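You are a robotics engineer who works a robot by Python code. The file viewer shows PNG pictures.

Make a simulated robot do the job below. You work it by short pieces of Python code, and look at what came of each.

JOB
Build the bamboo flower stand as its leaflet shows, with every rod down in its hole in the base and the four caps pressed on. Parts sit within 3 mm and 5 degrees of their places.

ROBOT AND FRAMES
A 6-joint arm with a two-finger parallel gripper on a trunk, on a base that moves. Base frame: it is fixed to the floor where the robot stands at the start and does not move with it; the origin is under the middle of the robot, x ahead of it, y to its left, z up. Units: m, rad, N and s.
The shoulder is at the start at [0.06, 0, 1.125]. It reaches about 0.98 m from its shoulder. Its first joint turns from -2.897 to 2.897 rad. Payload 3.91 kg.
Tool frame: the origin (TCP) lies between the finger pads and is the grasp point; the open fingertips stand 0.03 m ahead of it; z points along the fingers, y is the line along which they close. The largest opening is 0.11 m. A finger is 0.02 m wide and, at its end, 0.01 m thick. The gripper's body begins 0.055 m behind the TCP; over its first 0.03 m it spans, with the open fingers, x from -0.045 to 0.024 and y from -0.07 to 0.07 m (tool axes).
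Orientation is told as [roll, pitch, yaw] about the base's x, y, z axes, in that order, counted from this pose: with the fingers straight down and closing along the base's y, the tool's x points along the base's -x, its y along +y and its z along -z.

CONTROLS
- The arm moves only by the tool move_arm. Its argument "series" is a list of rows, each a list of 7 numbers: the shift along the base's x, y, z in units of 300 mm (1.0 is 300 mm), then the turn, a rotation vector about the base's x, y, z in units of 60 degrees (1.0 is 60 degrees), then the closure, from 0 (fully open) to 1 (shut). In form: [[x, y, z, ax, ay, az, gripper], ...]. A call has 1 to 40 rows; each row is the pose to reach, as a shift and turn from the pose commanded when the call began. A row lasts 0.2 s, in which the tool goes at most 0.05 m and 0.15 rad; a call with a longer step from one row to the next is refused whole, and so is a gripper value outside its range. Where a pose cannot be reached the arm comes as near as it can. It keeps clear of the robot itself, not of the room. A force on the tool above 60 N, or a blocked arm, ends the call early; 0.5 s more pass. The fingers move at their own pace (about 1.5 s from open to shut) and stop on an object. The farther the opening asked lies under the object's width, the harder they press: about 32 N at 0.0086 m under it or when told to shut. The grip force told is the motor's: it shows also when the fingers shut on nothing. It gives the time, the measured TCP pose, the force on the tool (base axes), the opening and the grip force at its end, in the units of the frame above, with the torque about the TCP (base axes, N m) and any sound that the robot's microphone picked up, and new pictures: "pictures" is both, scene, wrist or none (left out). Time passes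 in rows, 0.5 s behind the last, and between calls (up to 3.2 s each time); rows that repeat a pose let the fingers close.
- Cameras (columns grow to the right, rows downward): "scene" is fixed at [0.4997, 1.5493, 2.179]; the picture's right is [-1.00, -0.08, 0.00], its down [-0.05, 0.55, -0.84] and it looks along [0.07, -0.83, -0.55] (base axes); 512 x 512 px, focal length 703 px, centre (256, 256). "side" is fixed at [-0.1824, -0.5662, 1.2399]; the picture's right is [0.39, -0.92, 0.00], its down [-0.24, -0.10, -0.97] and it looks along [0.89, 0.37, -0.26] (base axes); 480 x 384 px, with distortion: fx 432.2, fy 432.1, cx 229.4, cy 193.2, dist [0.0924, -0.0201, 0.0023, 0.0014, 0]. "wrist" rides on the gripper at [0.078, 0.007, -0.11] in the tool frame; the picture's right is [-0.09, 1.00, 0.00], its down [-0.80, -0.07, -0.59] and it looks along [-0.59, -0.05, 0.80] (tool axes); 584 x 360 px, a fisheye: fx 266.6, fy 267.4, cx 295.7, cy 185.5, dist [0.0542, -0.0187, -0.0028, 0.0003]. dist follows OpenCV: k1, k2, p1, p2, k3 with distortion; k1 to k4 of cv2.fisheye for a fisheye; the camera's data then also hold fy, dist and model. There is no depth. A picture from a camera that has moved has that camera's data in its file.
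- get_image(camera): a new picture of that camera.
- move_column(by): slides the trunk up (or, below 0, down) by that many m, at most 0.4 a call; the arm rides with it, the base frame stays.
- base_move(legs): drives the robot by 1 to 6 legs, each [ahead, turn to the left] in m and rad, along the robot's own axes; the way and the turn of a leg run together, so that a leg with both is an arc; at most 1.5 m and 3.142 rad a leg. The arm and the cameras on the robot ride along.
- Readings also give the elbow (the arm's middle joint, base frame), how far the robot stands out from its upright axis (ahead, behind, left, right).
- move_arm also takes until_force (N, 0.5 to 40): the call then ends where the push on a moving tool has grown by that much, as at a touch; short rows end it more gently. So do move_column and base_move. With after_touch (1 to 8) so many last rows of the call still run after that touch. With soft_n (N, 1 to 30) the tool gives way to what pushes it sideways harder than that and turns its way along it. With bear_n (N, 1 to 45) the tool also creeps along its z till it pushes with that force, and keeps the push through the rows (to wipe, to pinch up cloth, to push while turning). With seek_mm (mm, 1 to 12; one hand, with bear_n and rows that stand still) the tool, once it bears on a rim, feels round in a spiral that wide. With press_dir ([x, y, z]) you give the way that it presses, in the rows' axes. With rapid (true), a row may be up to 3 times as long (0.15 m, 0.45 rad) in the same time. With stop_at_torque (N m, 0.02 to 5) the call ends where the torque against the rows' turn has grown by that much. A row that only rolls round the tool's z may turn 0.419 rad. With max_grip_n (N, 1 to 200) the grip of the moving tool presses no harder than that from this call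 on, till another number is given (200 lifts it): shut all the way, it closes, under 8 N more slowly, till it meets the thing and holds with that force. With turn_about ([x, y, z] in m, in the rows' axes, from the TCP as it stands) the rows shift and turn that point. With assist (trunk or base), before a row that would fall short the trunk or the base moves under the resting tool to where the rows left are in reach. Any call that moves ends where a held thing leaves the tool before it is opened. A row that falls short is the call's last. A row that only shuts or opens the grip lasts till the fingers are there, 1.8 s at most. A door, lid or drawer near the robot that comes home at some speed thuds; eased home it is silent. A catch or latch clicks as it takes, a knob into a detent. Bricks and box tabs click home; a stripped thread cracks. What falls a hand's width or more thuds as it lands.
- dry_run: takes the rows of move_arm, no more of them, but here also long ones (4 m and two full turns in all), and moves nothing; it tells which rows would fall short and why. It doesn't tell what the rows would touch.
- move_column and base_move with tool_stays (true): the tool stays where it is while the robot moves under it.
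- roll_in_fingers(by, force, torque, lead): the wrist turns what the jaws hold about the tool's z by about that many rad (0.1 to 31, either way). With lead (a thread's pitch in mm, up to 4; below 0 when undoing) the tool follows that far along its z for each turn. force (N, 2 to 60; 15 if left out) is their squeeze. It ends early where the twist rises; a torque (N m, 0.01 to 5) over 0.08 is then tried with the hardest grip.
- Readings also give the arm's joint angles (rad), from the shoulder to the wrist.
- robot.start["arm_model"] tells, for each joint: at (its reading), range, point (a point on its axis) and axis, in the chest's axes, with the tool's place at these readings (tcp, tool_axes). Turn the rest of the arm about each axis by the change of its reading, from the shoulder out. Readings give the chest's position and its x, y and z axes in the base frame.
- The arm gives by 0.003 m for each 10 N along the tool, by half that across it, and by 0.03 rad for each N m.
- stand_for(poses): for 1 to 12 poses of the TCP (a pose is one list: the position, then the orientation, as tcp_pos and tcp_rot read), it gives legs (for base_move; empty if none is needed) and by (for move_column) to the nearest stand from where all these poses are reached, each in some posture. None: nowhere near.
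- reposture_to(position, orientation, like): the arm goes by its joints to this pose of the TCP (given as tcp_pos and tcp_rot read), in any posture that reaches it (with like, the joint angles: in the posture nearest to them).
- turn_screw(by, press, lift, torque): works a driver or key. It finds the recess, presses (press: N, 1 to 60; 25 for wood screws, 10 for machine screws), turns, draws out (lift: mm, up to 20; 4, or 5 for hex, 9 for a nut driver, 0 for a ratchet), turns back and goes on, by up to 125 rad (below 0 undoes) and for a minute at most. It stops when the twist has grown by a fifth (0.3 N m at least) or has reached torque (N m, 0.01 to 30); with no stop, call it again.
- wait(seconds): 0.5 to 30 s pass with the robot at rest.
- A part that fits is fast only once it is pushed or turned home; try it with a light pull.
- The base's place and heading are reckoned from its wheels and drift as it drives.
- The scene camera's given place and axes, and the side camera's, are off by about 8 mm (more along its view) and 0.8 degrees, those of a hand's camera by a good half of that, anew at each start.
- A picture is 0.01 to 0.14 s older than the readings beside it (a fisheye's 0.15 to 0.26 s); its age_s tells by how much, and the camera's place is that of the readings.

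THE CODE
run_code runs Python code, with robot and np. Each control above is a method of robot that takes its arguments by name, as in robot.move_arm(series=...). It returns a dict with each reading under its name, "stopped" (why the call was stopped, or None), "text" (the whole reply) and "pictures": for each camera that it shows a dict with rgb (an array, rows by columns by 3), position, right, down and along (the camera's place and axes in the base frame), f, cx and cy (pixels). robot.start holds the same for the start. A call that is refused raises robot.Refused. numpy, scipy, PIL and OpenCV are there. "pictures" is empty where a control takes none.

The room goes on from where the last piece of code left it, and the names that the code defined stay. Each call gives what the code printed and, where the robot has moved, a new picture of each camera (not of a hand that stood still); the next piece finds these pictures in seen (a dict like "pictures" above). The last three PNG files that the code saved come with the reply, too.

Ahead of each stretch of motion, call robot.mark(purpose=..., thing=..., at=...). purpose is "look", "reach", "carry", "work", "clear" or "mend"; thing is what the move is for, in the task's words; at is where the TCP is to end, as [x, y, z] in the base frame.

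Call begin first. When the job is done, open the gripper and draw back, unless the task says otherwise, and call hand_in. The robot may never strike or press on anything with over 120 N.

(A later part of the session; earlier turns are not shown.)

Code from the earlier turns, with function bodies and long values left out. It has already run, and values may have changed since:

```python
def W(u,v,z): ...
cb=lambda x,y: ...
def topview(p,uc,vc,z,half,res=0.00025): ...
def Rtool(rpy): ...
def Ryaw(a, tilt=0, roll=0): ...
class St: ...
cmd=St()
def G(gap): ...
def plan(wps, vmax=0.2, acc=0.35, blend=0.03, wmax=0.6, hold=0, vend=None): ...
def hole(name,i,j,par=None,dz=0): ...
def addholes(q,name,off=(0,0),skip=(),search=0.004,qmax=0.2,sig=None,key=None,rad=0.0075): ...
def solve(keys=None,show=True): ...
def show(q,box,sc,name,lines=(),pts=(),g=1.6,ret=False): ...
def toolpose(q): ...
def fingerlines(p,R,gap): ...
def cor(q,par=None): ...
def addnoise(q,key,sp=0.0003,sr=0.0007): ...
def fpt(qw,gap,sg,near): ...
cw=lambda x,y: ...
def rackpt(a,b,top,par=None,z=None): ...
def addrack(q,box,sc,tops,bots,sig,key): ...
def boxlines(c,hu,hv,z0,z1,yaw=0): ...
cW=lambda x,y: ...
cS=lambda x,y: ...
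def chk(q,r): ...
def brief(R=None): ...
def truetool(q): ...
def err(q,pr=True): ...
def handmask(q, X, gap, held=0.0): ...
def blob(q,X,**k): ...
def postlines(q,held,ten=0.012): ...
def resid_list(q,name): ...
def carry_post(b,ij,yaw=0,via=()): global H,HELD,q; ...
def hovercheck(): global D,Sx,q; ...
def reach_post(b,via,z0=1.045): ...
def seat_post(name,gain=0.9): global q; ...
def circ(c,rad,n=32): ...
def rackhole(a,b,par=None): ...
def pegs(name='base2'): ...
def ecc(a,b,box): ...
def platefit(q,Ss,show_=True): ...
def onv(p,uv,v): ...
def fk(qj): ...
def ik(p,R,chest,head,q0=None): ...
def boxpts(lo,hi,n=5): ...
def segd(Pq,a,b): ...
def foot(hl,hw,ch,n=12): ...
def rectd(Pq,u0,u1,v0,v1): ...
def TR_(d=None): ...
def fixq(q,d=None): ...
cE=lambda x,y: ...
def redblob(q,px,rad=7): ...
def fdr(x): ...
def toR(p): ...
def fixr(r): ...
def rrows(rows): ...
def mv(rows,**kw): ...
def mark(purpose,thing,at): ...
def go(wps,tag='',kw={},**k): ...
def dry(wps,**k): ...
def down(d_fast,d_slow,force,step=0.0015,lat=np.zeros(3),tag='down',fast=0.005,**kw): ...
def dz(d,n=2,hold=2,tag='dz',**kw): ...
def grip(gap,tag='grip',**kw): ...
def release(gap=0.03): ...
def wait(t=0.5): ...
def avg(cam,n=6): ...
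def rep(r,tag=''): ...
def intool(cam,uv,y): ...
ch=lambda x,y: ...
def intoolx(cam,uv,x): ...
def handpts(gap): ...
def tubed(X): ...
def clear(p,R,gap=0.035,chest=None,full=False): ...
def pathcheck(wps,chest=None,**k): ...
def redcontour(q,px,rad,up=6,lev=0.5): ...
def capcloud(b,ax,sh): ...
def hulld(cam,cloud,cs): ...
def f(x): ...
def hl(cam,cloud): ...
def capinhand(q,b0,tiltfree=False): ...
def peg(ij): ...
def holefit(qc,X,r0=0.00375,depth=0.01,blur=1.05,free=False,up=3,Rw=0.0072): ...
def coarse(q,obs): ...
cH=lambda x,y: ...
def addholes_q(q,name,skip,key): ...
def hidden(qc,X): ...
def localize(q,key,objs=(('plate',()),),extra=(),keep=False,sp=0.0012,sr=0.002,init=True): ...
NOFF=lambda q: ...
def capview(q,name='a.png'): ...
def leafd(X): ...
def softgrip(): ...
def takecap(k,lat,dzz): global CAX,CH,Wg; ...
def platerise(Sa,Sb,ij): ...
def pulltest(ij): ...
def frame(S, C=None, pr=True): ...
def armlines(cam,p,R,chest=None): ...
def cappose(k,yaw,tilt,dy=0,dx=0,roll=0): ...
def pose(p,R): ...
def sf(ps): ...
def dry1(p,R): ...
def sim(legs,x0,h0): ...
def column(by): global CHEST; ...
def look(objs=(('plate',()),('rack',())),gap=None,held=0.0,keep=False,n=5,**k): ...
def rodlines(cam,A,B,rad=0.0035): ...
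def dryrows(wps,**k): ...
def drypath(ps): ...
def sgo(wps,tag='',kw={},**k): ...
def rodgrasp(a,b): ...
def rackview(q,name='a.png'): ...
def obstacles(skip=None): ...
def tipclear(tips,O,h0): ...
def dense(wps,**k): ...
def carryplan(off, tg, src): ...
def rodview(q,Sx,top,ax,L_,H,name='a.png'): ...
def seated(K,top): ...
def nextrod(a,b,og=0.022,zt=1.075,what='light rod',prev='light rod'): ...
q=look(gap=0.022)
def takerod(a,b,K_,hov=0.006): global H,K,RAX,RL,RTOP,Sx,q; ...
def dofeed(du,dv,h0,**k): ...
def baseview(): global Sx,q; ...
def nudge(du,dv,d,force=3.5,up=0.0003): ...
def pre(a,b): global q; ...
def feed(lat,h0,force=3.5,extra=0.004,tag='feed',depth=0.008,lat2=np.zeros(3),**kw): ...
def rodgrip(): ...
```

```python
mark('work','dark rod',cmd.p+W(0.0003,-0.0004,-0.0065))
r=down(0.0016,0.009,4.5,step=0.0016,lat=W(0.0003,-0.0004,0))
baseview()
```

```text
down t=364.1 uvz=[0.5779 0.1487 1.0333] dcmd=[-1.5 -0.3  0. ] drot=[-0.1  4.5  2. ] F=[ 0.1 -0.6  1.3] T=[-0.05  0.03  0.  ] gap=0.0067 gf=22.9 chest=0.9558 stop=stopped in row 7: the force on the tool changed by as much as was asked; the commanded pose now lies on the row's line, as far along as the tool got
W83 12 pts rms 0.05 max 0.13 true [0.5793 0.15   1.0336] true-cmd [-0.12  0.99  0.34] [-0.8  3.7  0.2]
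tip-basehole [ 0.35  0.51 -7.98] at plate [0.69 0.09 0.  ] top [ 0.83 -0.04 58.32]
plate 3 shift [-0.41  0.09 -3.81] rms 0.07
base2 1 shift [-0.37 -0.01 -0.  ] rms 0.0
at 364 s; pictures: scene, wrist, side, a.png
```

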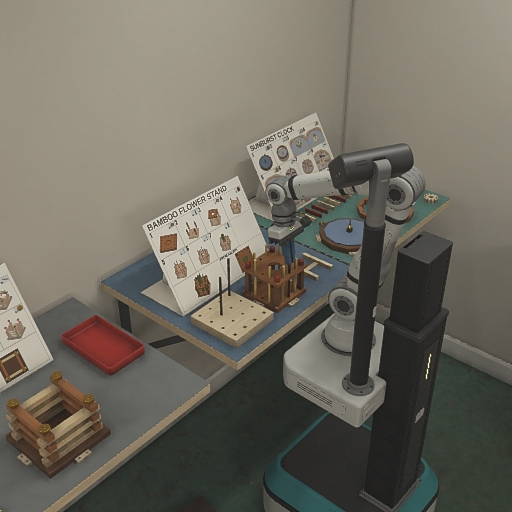

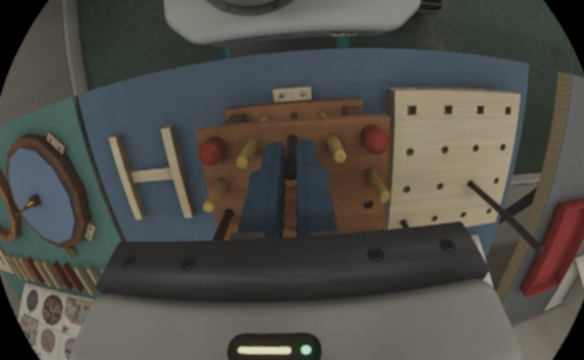

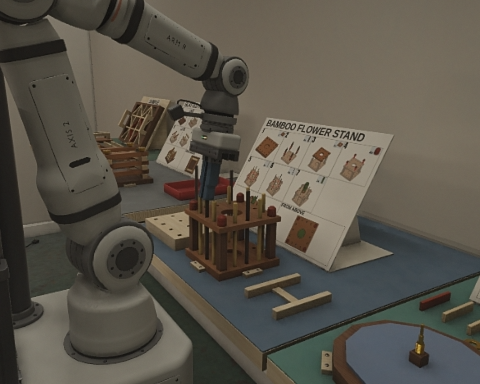

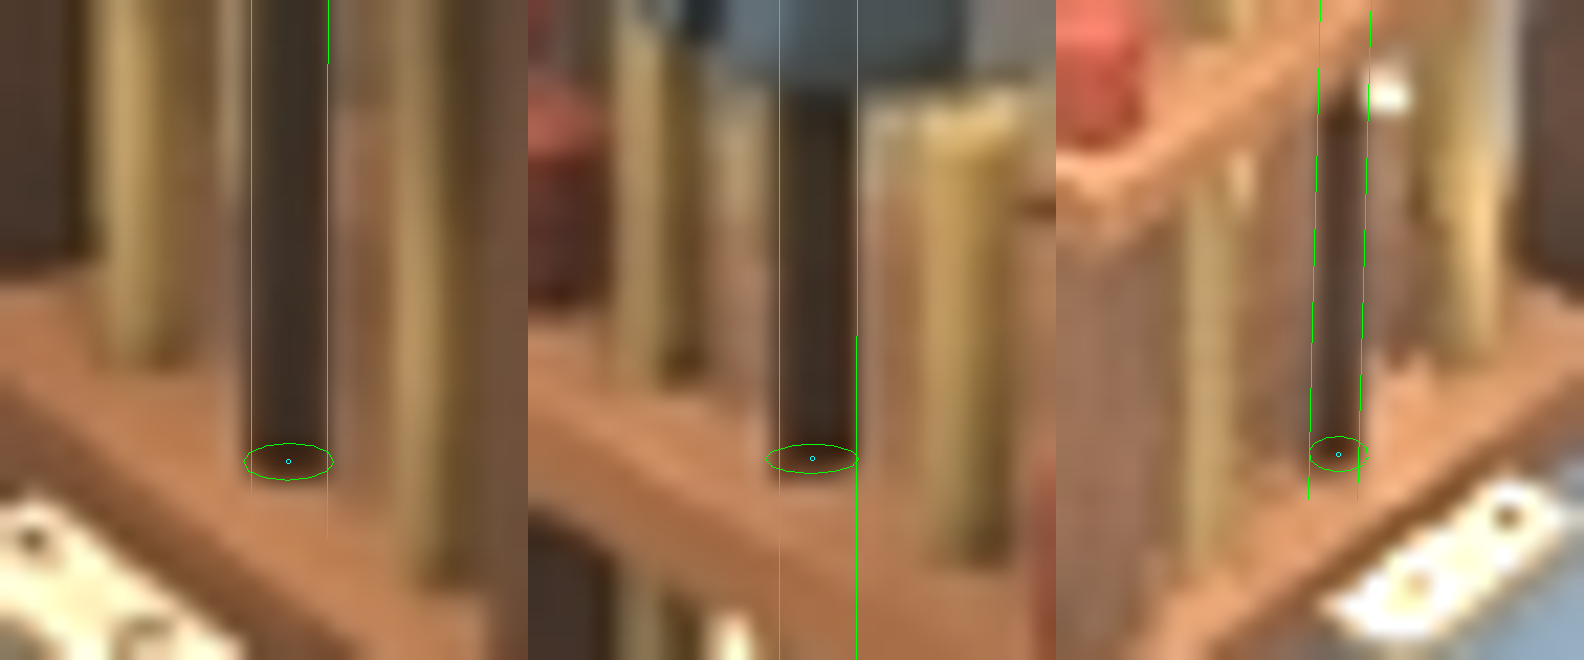

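```python
seated((-2,0),1.0245)
E=W(-0.0002,0.0006,0.0003)
nextrod(2,2,og=0.014,zt=1.082,what='dark rod',prev='dark rod');t=pre(2,2)
```

```text
release t=364.7 uvz=[0.5777 0.1487 1.0331] dcmd=[-1.6 -0.3 -0.2] drot=[-0.1  4.5  2. ] F=[-0.3 -0.6 -0.3] T=[-0.    0.04  0.02] gap=0.0138 gf=0.1 chest=0.9559 stop=None
    ['mean force: [-0.21, -0.2, 0.66]']
reach t=368.3 uvz=[0.6654 0.3595 1.0305] dcmd=[-2.8 -1.6 -1.3] drot=[-0.  -1.5  3. ] F=[-0.9  0.5 -0.3] T=[-0.02  0.01  0.03] gap=0.0215 gf=0.1 chest=0.9559 stop=None
    ['mean force: [0.28, 0.19, 0.12]']
W84 13 pts rms 0.1 max 0.3 true [0.6677 0.3599 1.0318] true-cmd [-0.55 -1.17  0.  ] [-0.8 -1.2  1.8]
top in tool [1.47 1.75 9.79]
at 368 s; pictures: scene, wrist, side, a.png
```

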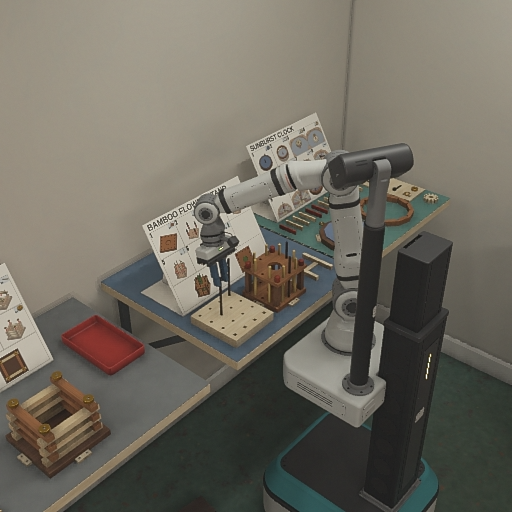

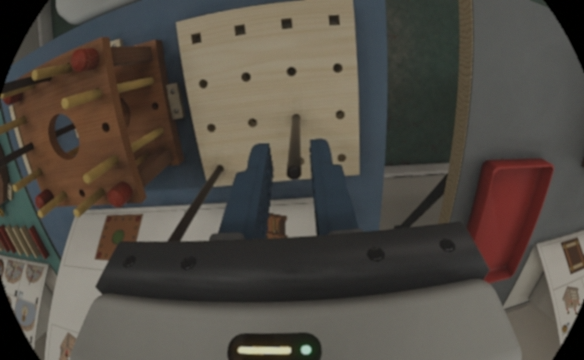

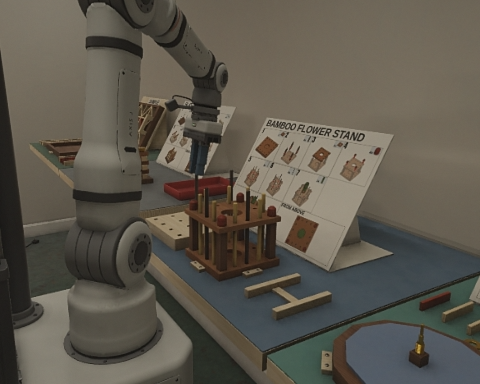

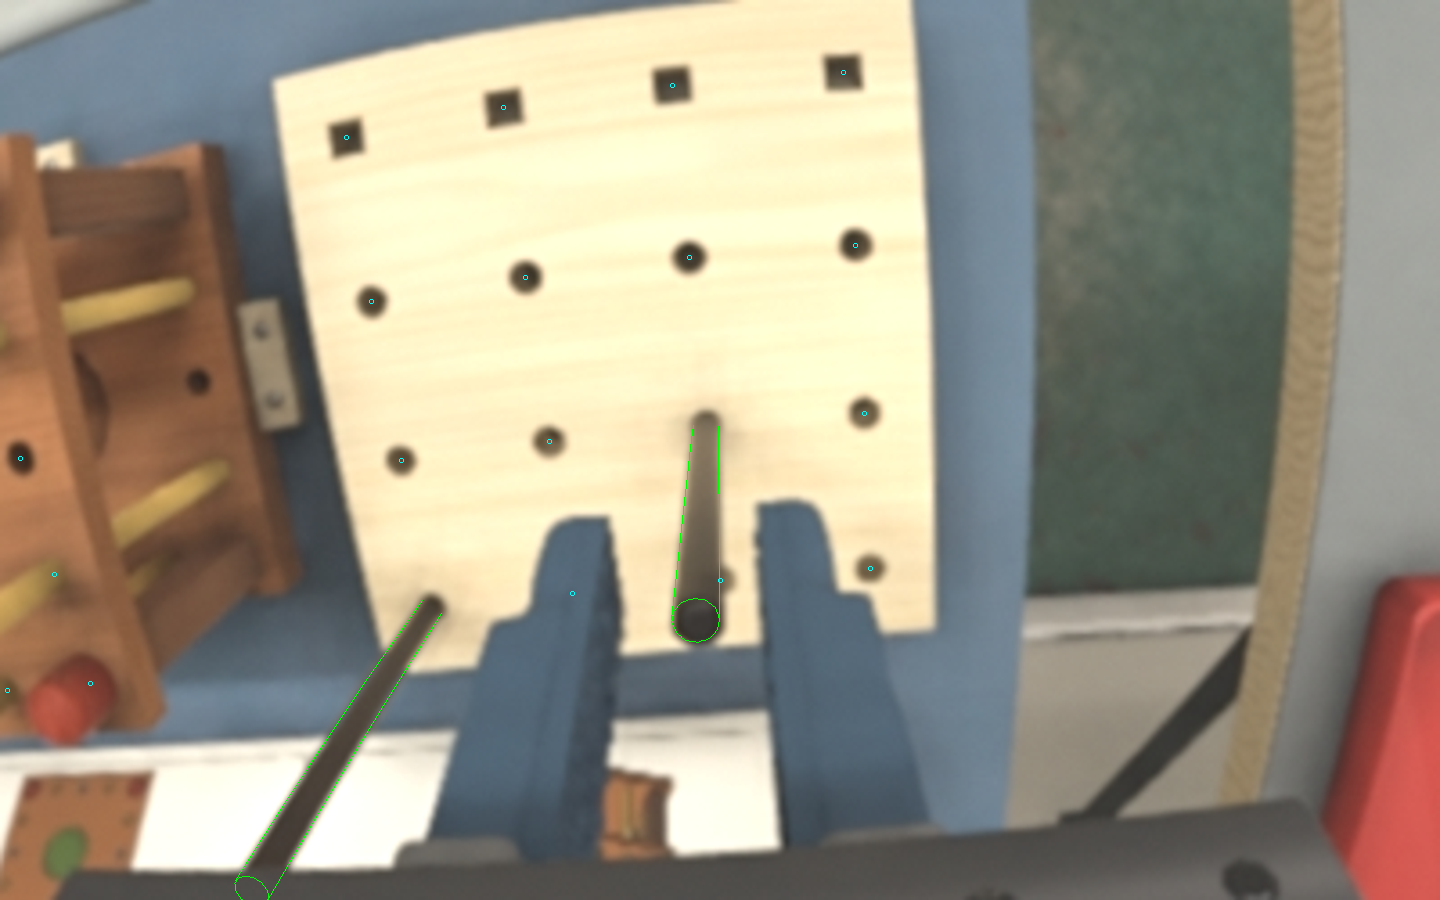

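```python
E=W(-0.0002,0.0006,-0.0002)
takerod(2,2,(0,2),hov=0.007)
```

```text
grip t=370.1 uvz=[0.6656 0.3597 1.0307] dcmd=[-2.6 -1.4 -1.1] drot=[ 1.9 -1.5  2.6] F=[ 0.3 -0.2  0. ] T=[0.02 0.02 0.01] gap=0.007 gf=12.9 chest=0.9559 stop=None
    ['mean force: [0.0, -0.09, 0.3]']
W85 13 pts rms 0.08 max 0.24 true [0.6679 0.3602 1.0322] true-cmd [-0.35 -0.92  0.44] [ 0.1 -1.4  1.6]
RTOP [ 1.6   1.5  10.26]
RAX [-0.1698  0.01    0.9854] [-0.1703 -0.0031  0.9854]
tip height 0.992
carry t=373.6 uvz=[0.6378 0.2068 1.1408] dcmd=[-0.8 -0.2  1.2] drot=[-0.  -1.5  3. ] F=[-0.1  0.2  0. ] T=[0.01 0.02 0.  ] gap=0.0069 gf=12.6 chest=0.9559 stop=None
    ['mean force: [0.13, -0.01, 0.19]']
W86 16 pts rms 0.37 max 2.06 true [0.6378 0.2074 1.1406] true-cmd [-0.78  0.42  0.92] [ 1.1 -5.2  0.6]
tip-hole [0.63 0.5  8.1 ] top-hole [  0.1   -0.15 164.59]
at 374 s; pictures: scene, wrist, side, a.png
```

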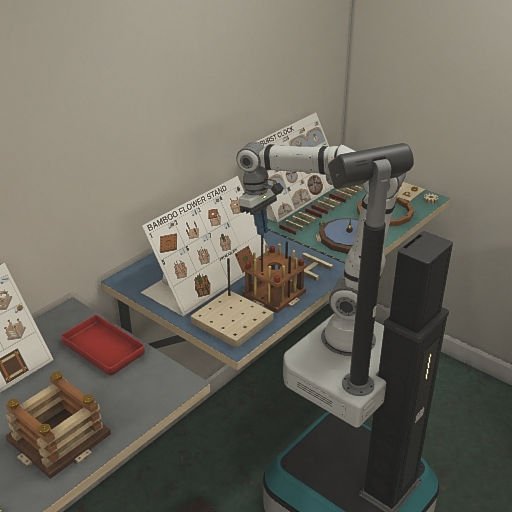

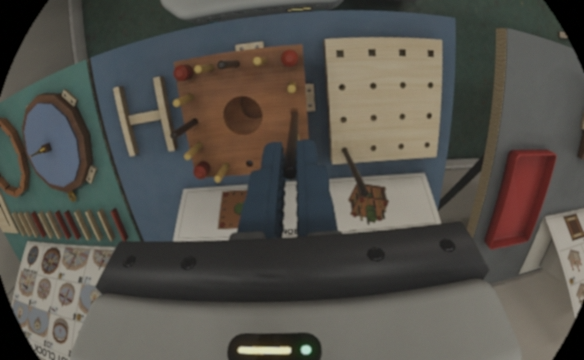

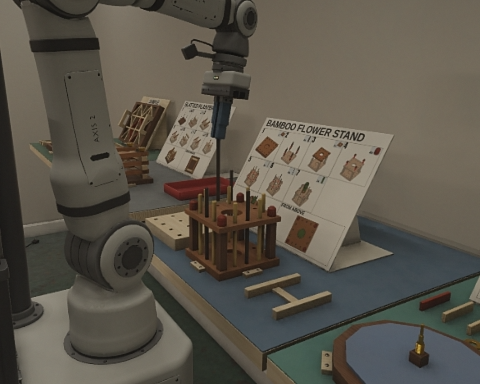

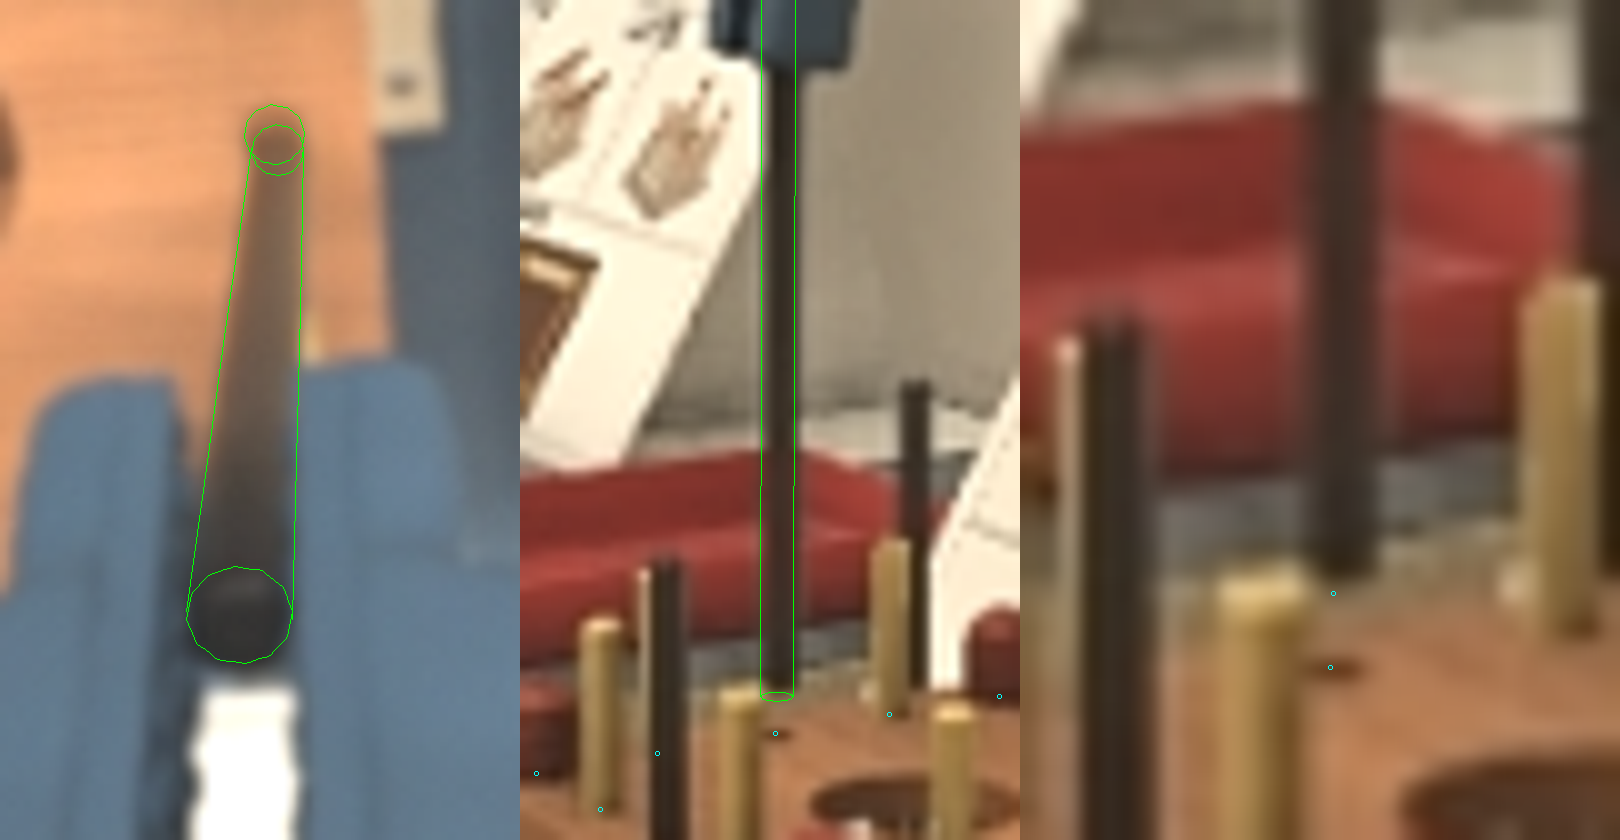

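```python
r=dofeed(-1.35,-0.55,0.008,lat2=W(-0.0002,-0.0001,0),force=5)
baseview()
```

```text
feed t=380.8 uvz=[0.6359 0.206  1.0335] dcmd=[-1.1 -0.4  0. ] drot=[-0.  -1.5  3. ] F=[0.1 0.7 1.6] T=[ 0.04 -0.03  0.01] gap=0.0069 gf=13.0 chest=0.9559 stop=stopped in row 34: the force on the tool changed by as much as was asked; the commanded pose now lies on the row's line, as far along as the tool got
tip z ~ 0.868
W87 15 pts rms 0.07 max 0.25 true [0.6374 0.2066 1.0335] true-cmd [ 0.39  0.25 -0.01] [-0.1 -3.   1.2]
tip-basehole [-0.18 -0.37 -8.78] at plate [-0.24 -0.81  0.  ] top [-0.3  -0.97 57.52]
plate 1 shift [-0.82 -1.13  0.  ] rms 0.0
Traceback (most recent call last):
  File "code118", line 2, in <module>
    baseview()
    ~~~~~~~~^^
  File "code88", line 12, in baseview
    frame(Sx,Cx)
    ~~~~~^^^^^^^
  File "code62", line 22, in frame
    R=least_squares(f,np.zeros(3),loss='soft_l1',x_scale=0.001);out[name]=R.x
  File "code62", line 21, in f
    par=dict(PAR);par[name]=PAR[name]+[x[0],x[1],0,x[2]];return np.r_[np.concatenate([(proj(sc,hole(name,*k,par))[0]-px)/0.15 for sc,k,px in ob]),x[2]/0.01]
                                                                      ~~~~~~~~~~~~~~^^^^^^^^^^^^^^^^^^^^^^^^^^^^^^^^^^^^^^^^^^^^^^^^^^^^^^^^^^^^^
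ValueError: need at least one array to concatenate
at 381 s; pictures: scene, wrist, side, c.png, a.png
```

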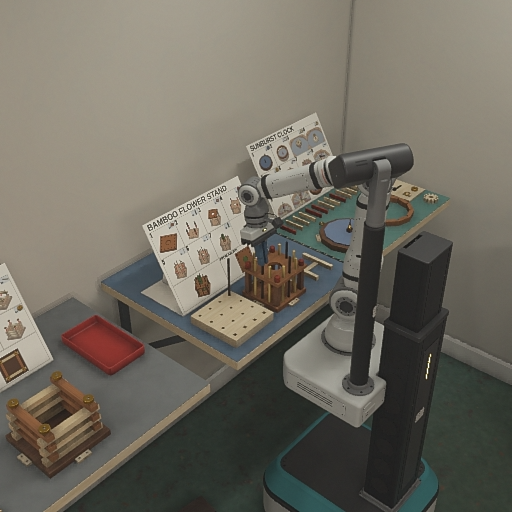

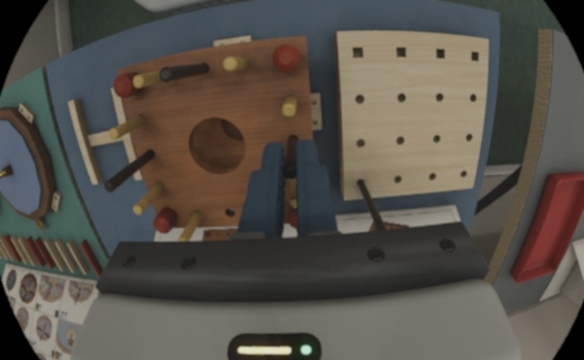

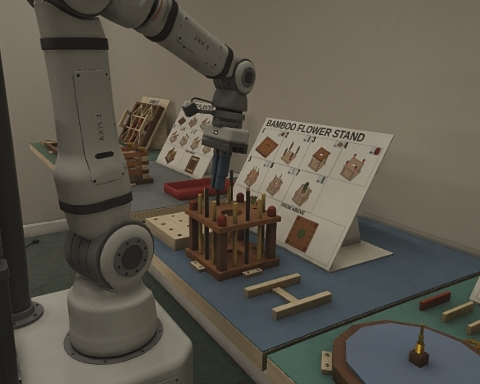

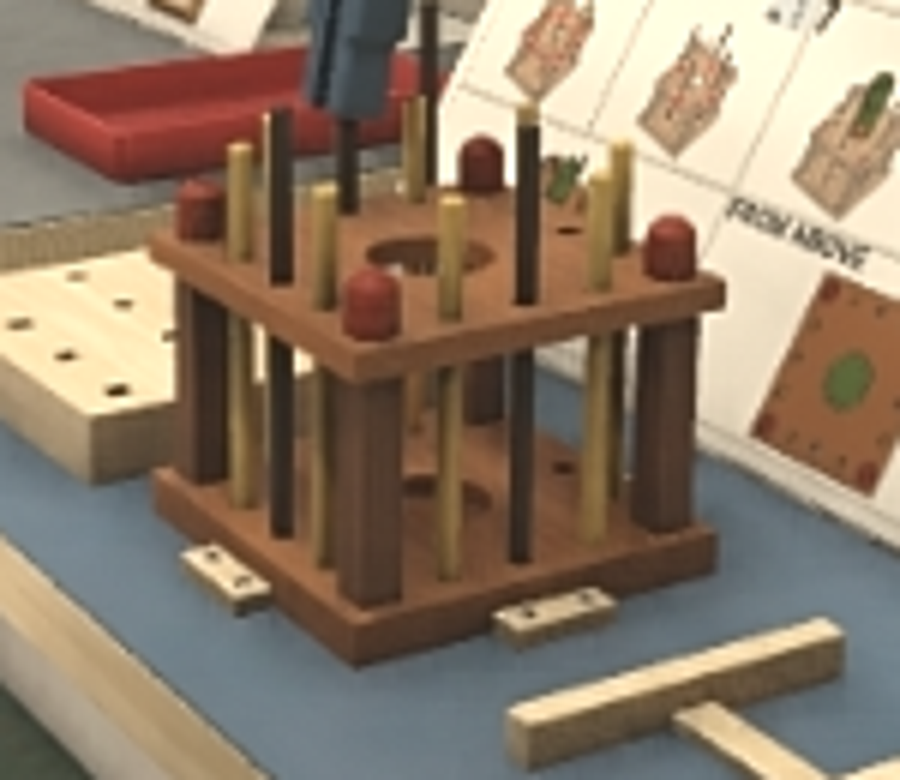

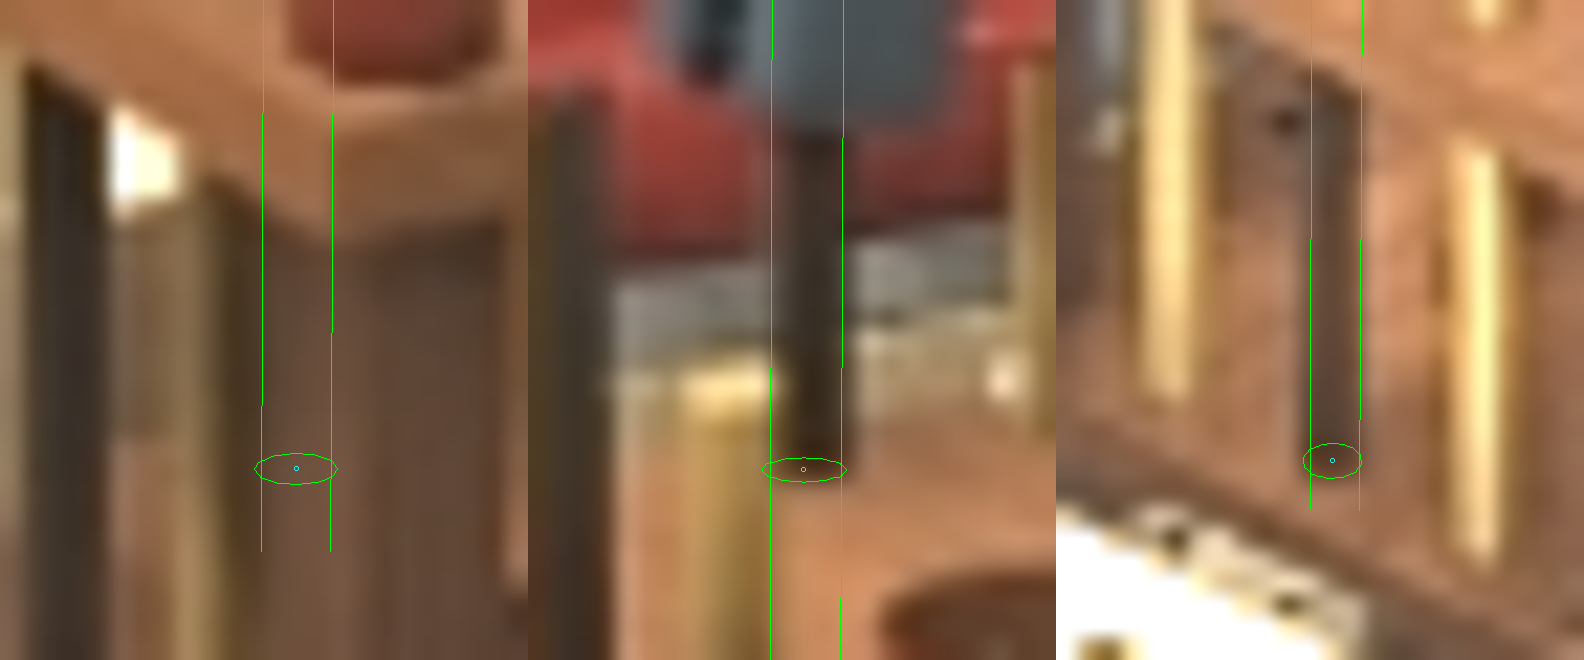

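```python
_frame=frame
def frame(*a,**k):
    try: return _frame(*a,**k)
    except Exception as e: return None
seated((0,2),1.0245)
E=W(-0.0002,0.0004,0.0003)
nextrod(3,0,og=0.022,zt=1.082,what='dark rod',prev='dark rod');t=pre(3,0)
```

```text
release t=381.6 uvz=[0.634  0.2053 1.0336] dcmd=[-2.9 -1.   0.1] drot=[-2.  -2.5  2.3] F=[ 0.8 -0.3 -0.9] T=[-0.05  0.    0.01] gap=0.0218 gf=0.1 chest=0.9559 stop=None
    ['mean force: [0.04, 0.2, 0.38]']
reach t=384.3 uvz=[0.7148 0.2745 1.0334] dcmd=[-0.6  0.6  1.6] drot=[-0.  -1.5  2. ] F=[ 0.3  0.1 -0.4] T=[-0.02 -0.01 -0.02] gap=0.0218 gf=0.0 chest=0.9559 stop=None
    ['mean force: [0.12, 0.09, -0.19]']
W88 11 pts rms 0.08 max 0.18 true [0.7148 0.2756 1.0327] true-cmd [-0.58  1.67  0.98] [-0.2 -1.6  1.2]
top in tool [ 1.29 -1.29 10.75]
at 384 s; pictures: scene, wrist, side, a.png
```

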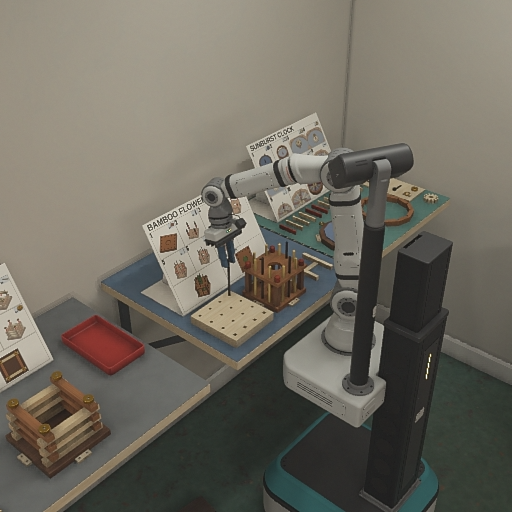

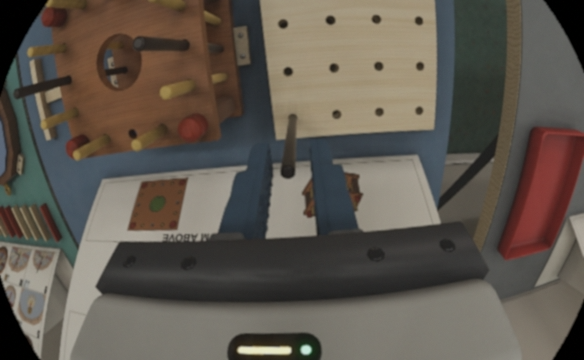

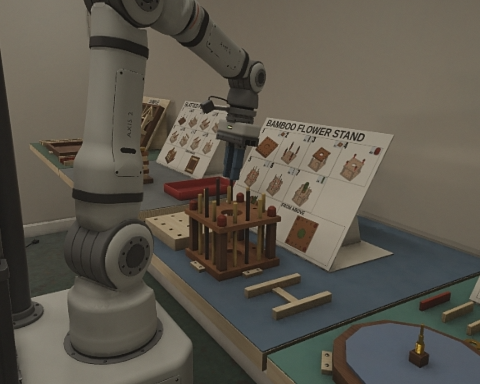

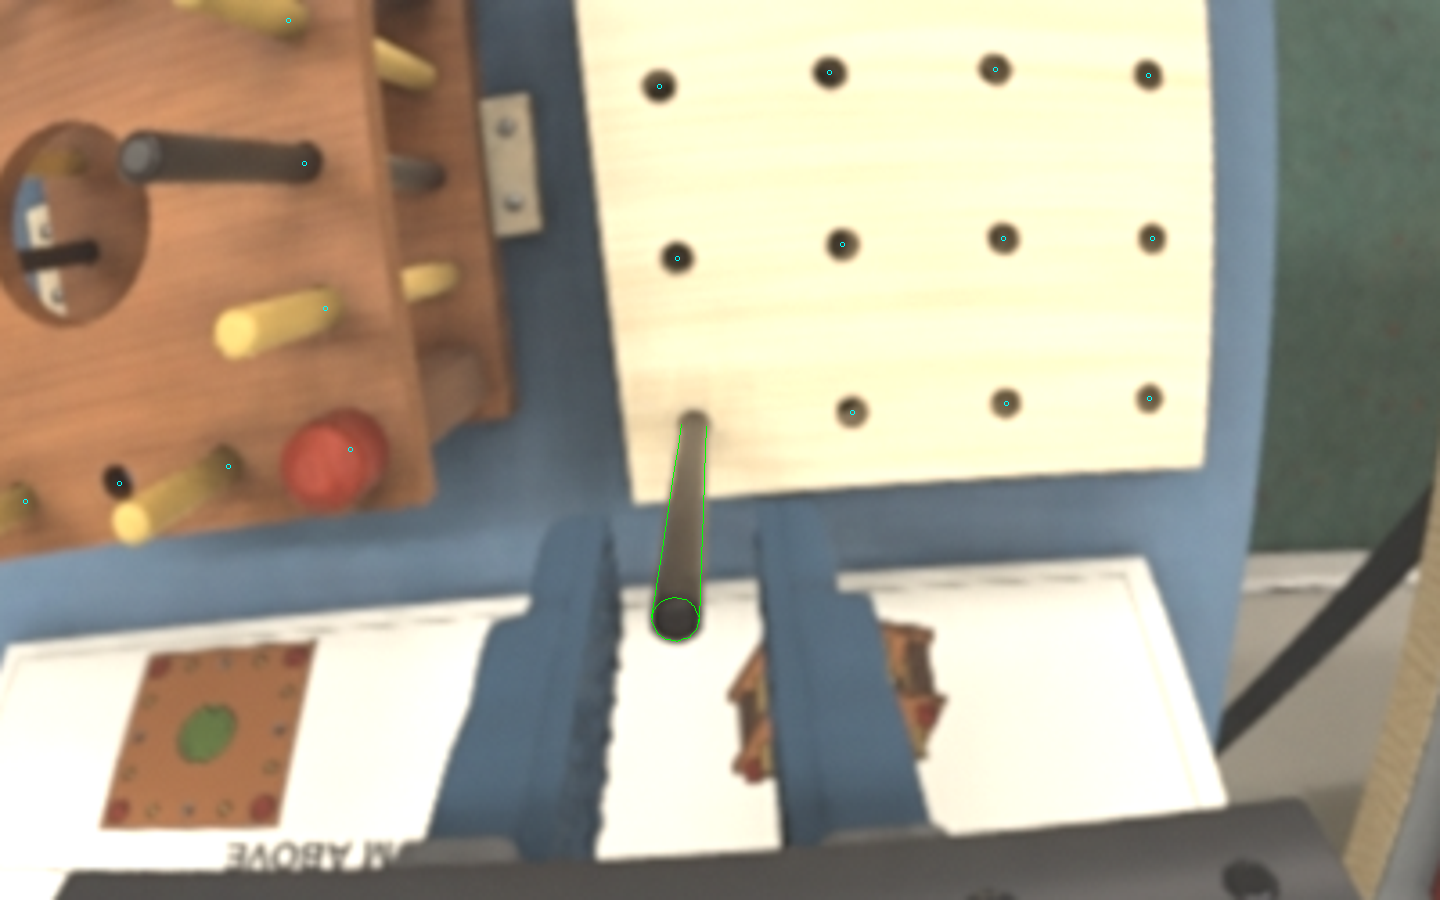

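```python
E=W(-0.0002,0.0006,-0.0002)
takerod(3,0,(2,0),hov=0.007)
```

```text
grip t=386.1 uvz=[0.715  0.2746 1.0338] dcmd=[-0.4  0.6  2. ] drot=[-1.  -1.5  2.1] F=[0.2 0.2 1.9] T=[-0.04 -0.03 -0.01] gap=0.007 gf=10.3 chest=0.9559 stop=None
    ['mean force: [0.03, -0.1, 0.62]']
W89 11 pts rms 0.09 max 0.18 true [0.7151 0.2756 1.0333] true-cmd [-0.24  1.66  1.52] [-1.1 -1.7  1. ]
RTOP [ 1.53 -1.28 11.33]
RAX [-0.1685 -0.0103  0.9856] [-0.17   -0.0019  0.9854]
tip height 1.02
carry t=389.8 uvz=[0.695  0.1486 1.1419] dcmd=[-1.5 -0.   1.2] drot=[-3.  -0.5  3.5] F=[-0.6  0.7 -0.9] T=[ 0.01 -0.01  0.01] gap=0.007 gf=10.7 chest=0.9559 stop=None
    ['mean force: [0.03, -0.26, 0.0]']
W90 16 pts rms 0.05 max 0.15 true [0.6966 0.1493 1.1431] true-cmd [0.1  0.68 2.39] [-1.4 -2.8  1. ]
tip-hole [1.1  0.35 9.57] top-hole [  1.17   0.09 166.07]
at 390 s; pictures: scene, wrist, side, a.png
```

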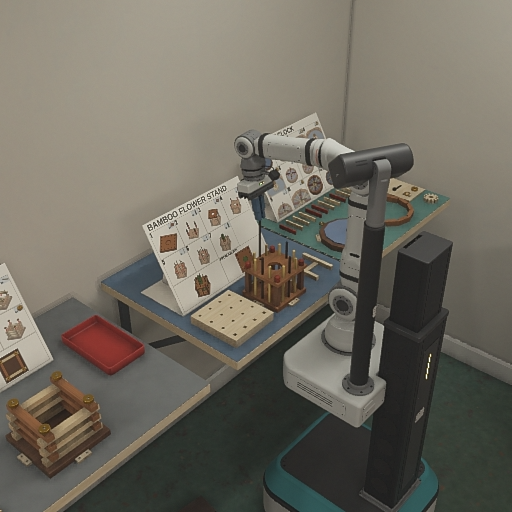

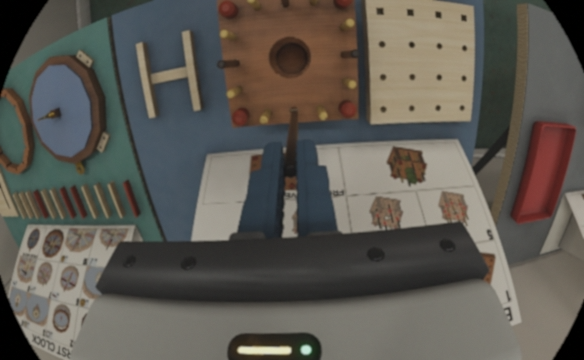

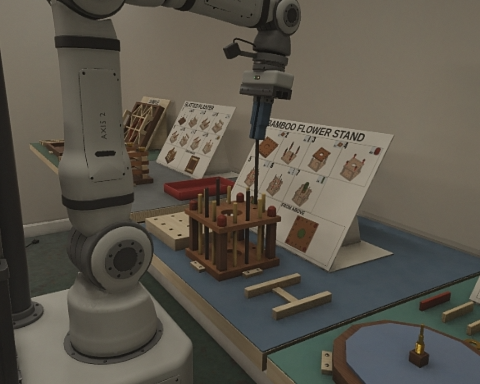

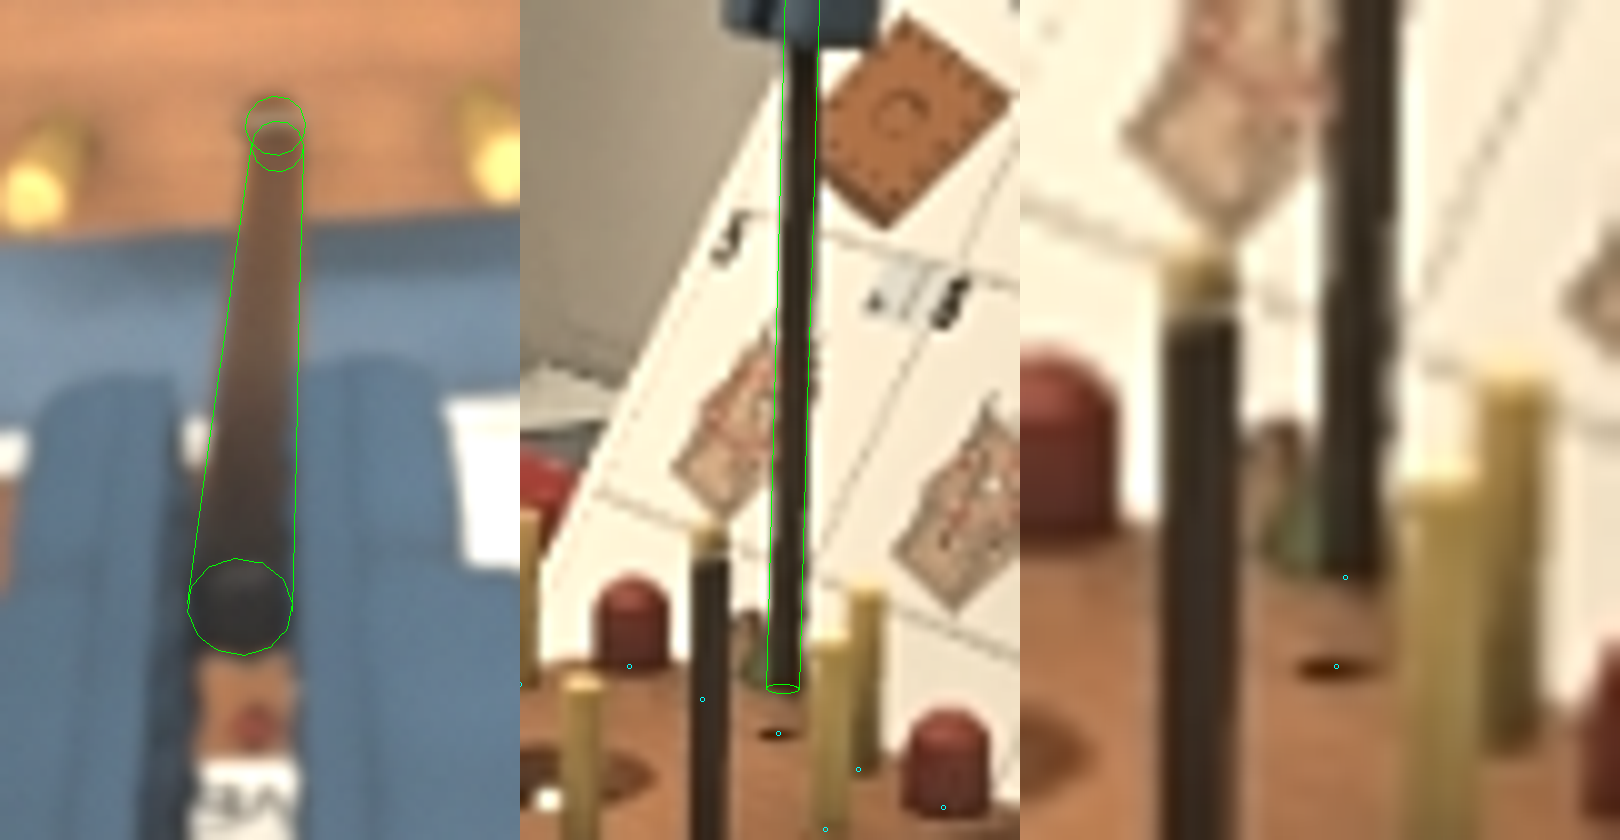

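```python
QH=q
r=dofeed(-1.1,-0.35,0.0085,lat2=W(0.0002,0.0001,0),force=5)
baseview()
```

```text
feed t=396.9 uvz=[0.6939 0.1474 1.0348] dcmd=[-1.7 -1.   0. ] drot=[-3.  -0.5  3.5] F=[ 0.5 -0.2  1. ] T=[-0.02 -0.03 -0.02] gap=0.007 gf=10.2 chest=0.9558 stop=stopped in row 33: the force on the tool changed by as much as was asked; the commanded pose now lies on the row's line, as far along as the tool got
tip z ~ 0.8687
W91 12 pts rms 0.04 max 0.08 true [0.6953 0.1482 1.0353] true-cmd [-0.31 -0.14  0.52] [-0.4 -2.4  0.9]
tip-basehole [-0.38 -0.47 -8.02] at plate [-0.19 -0.82  0.  ] top [-0.14 -0.97 58.28]
at 397 s; pictures: scene, wrist, side, c.png, a.png
```

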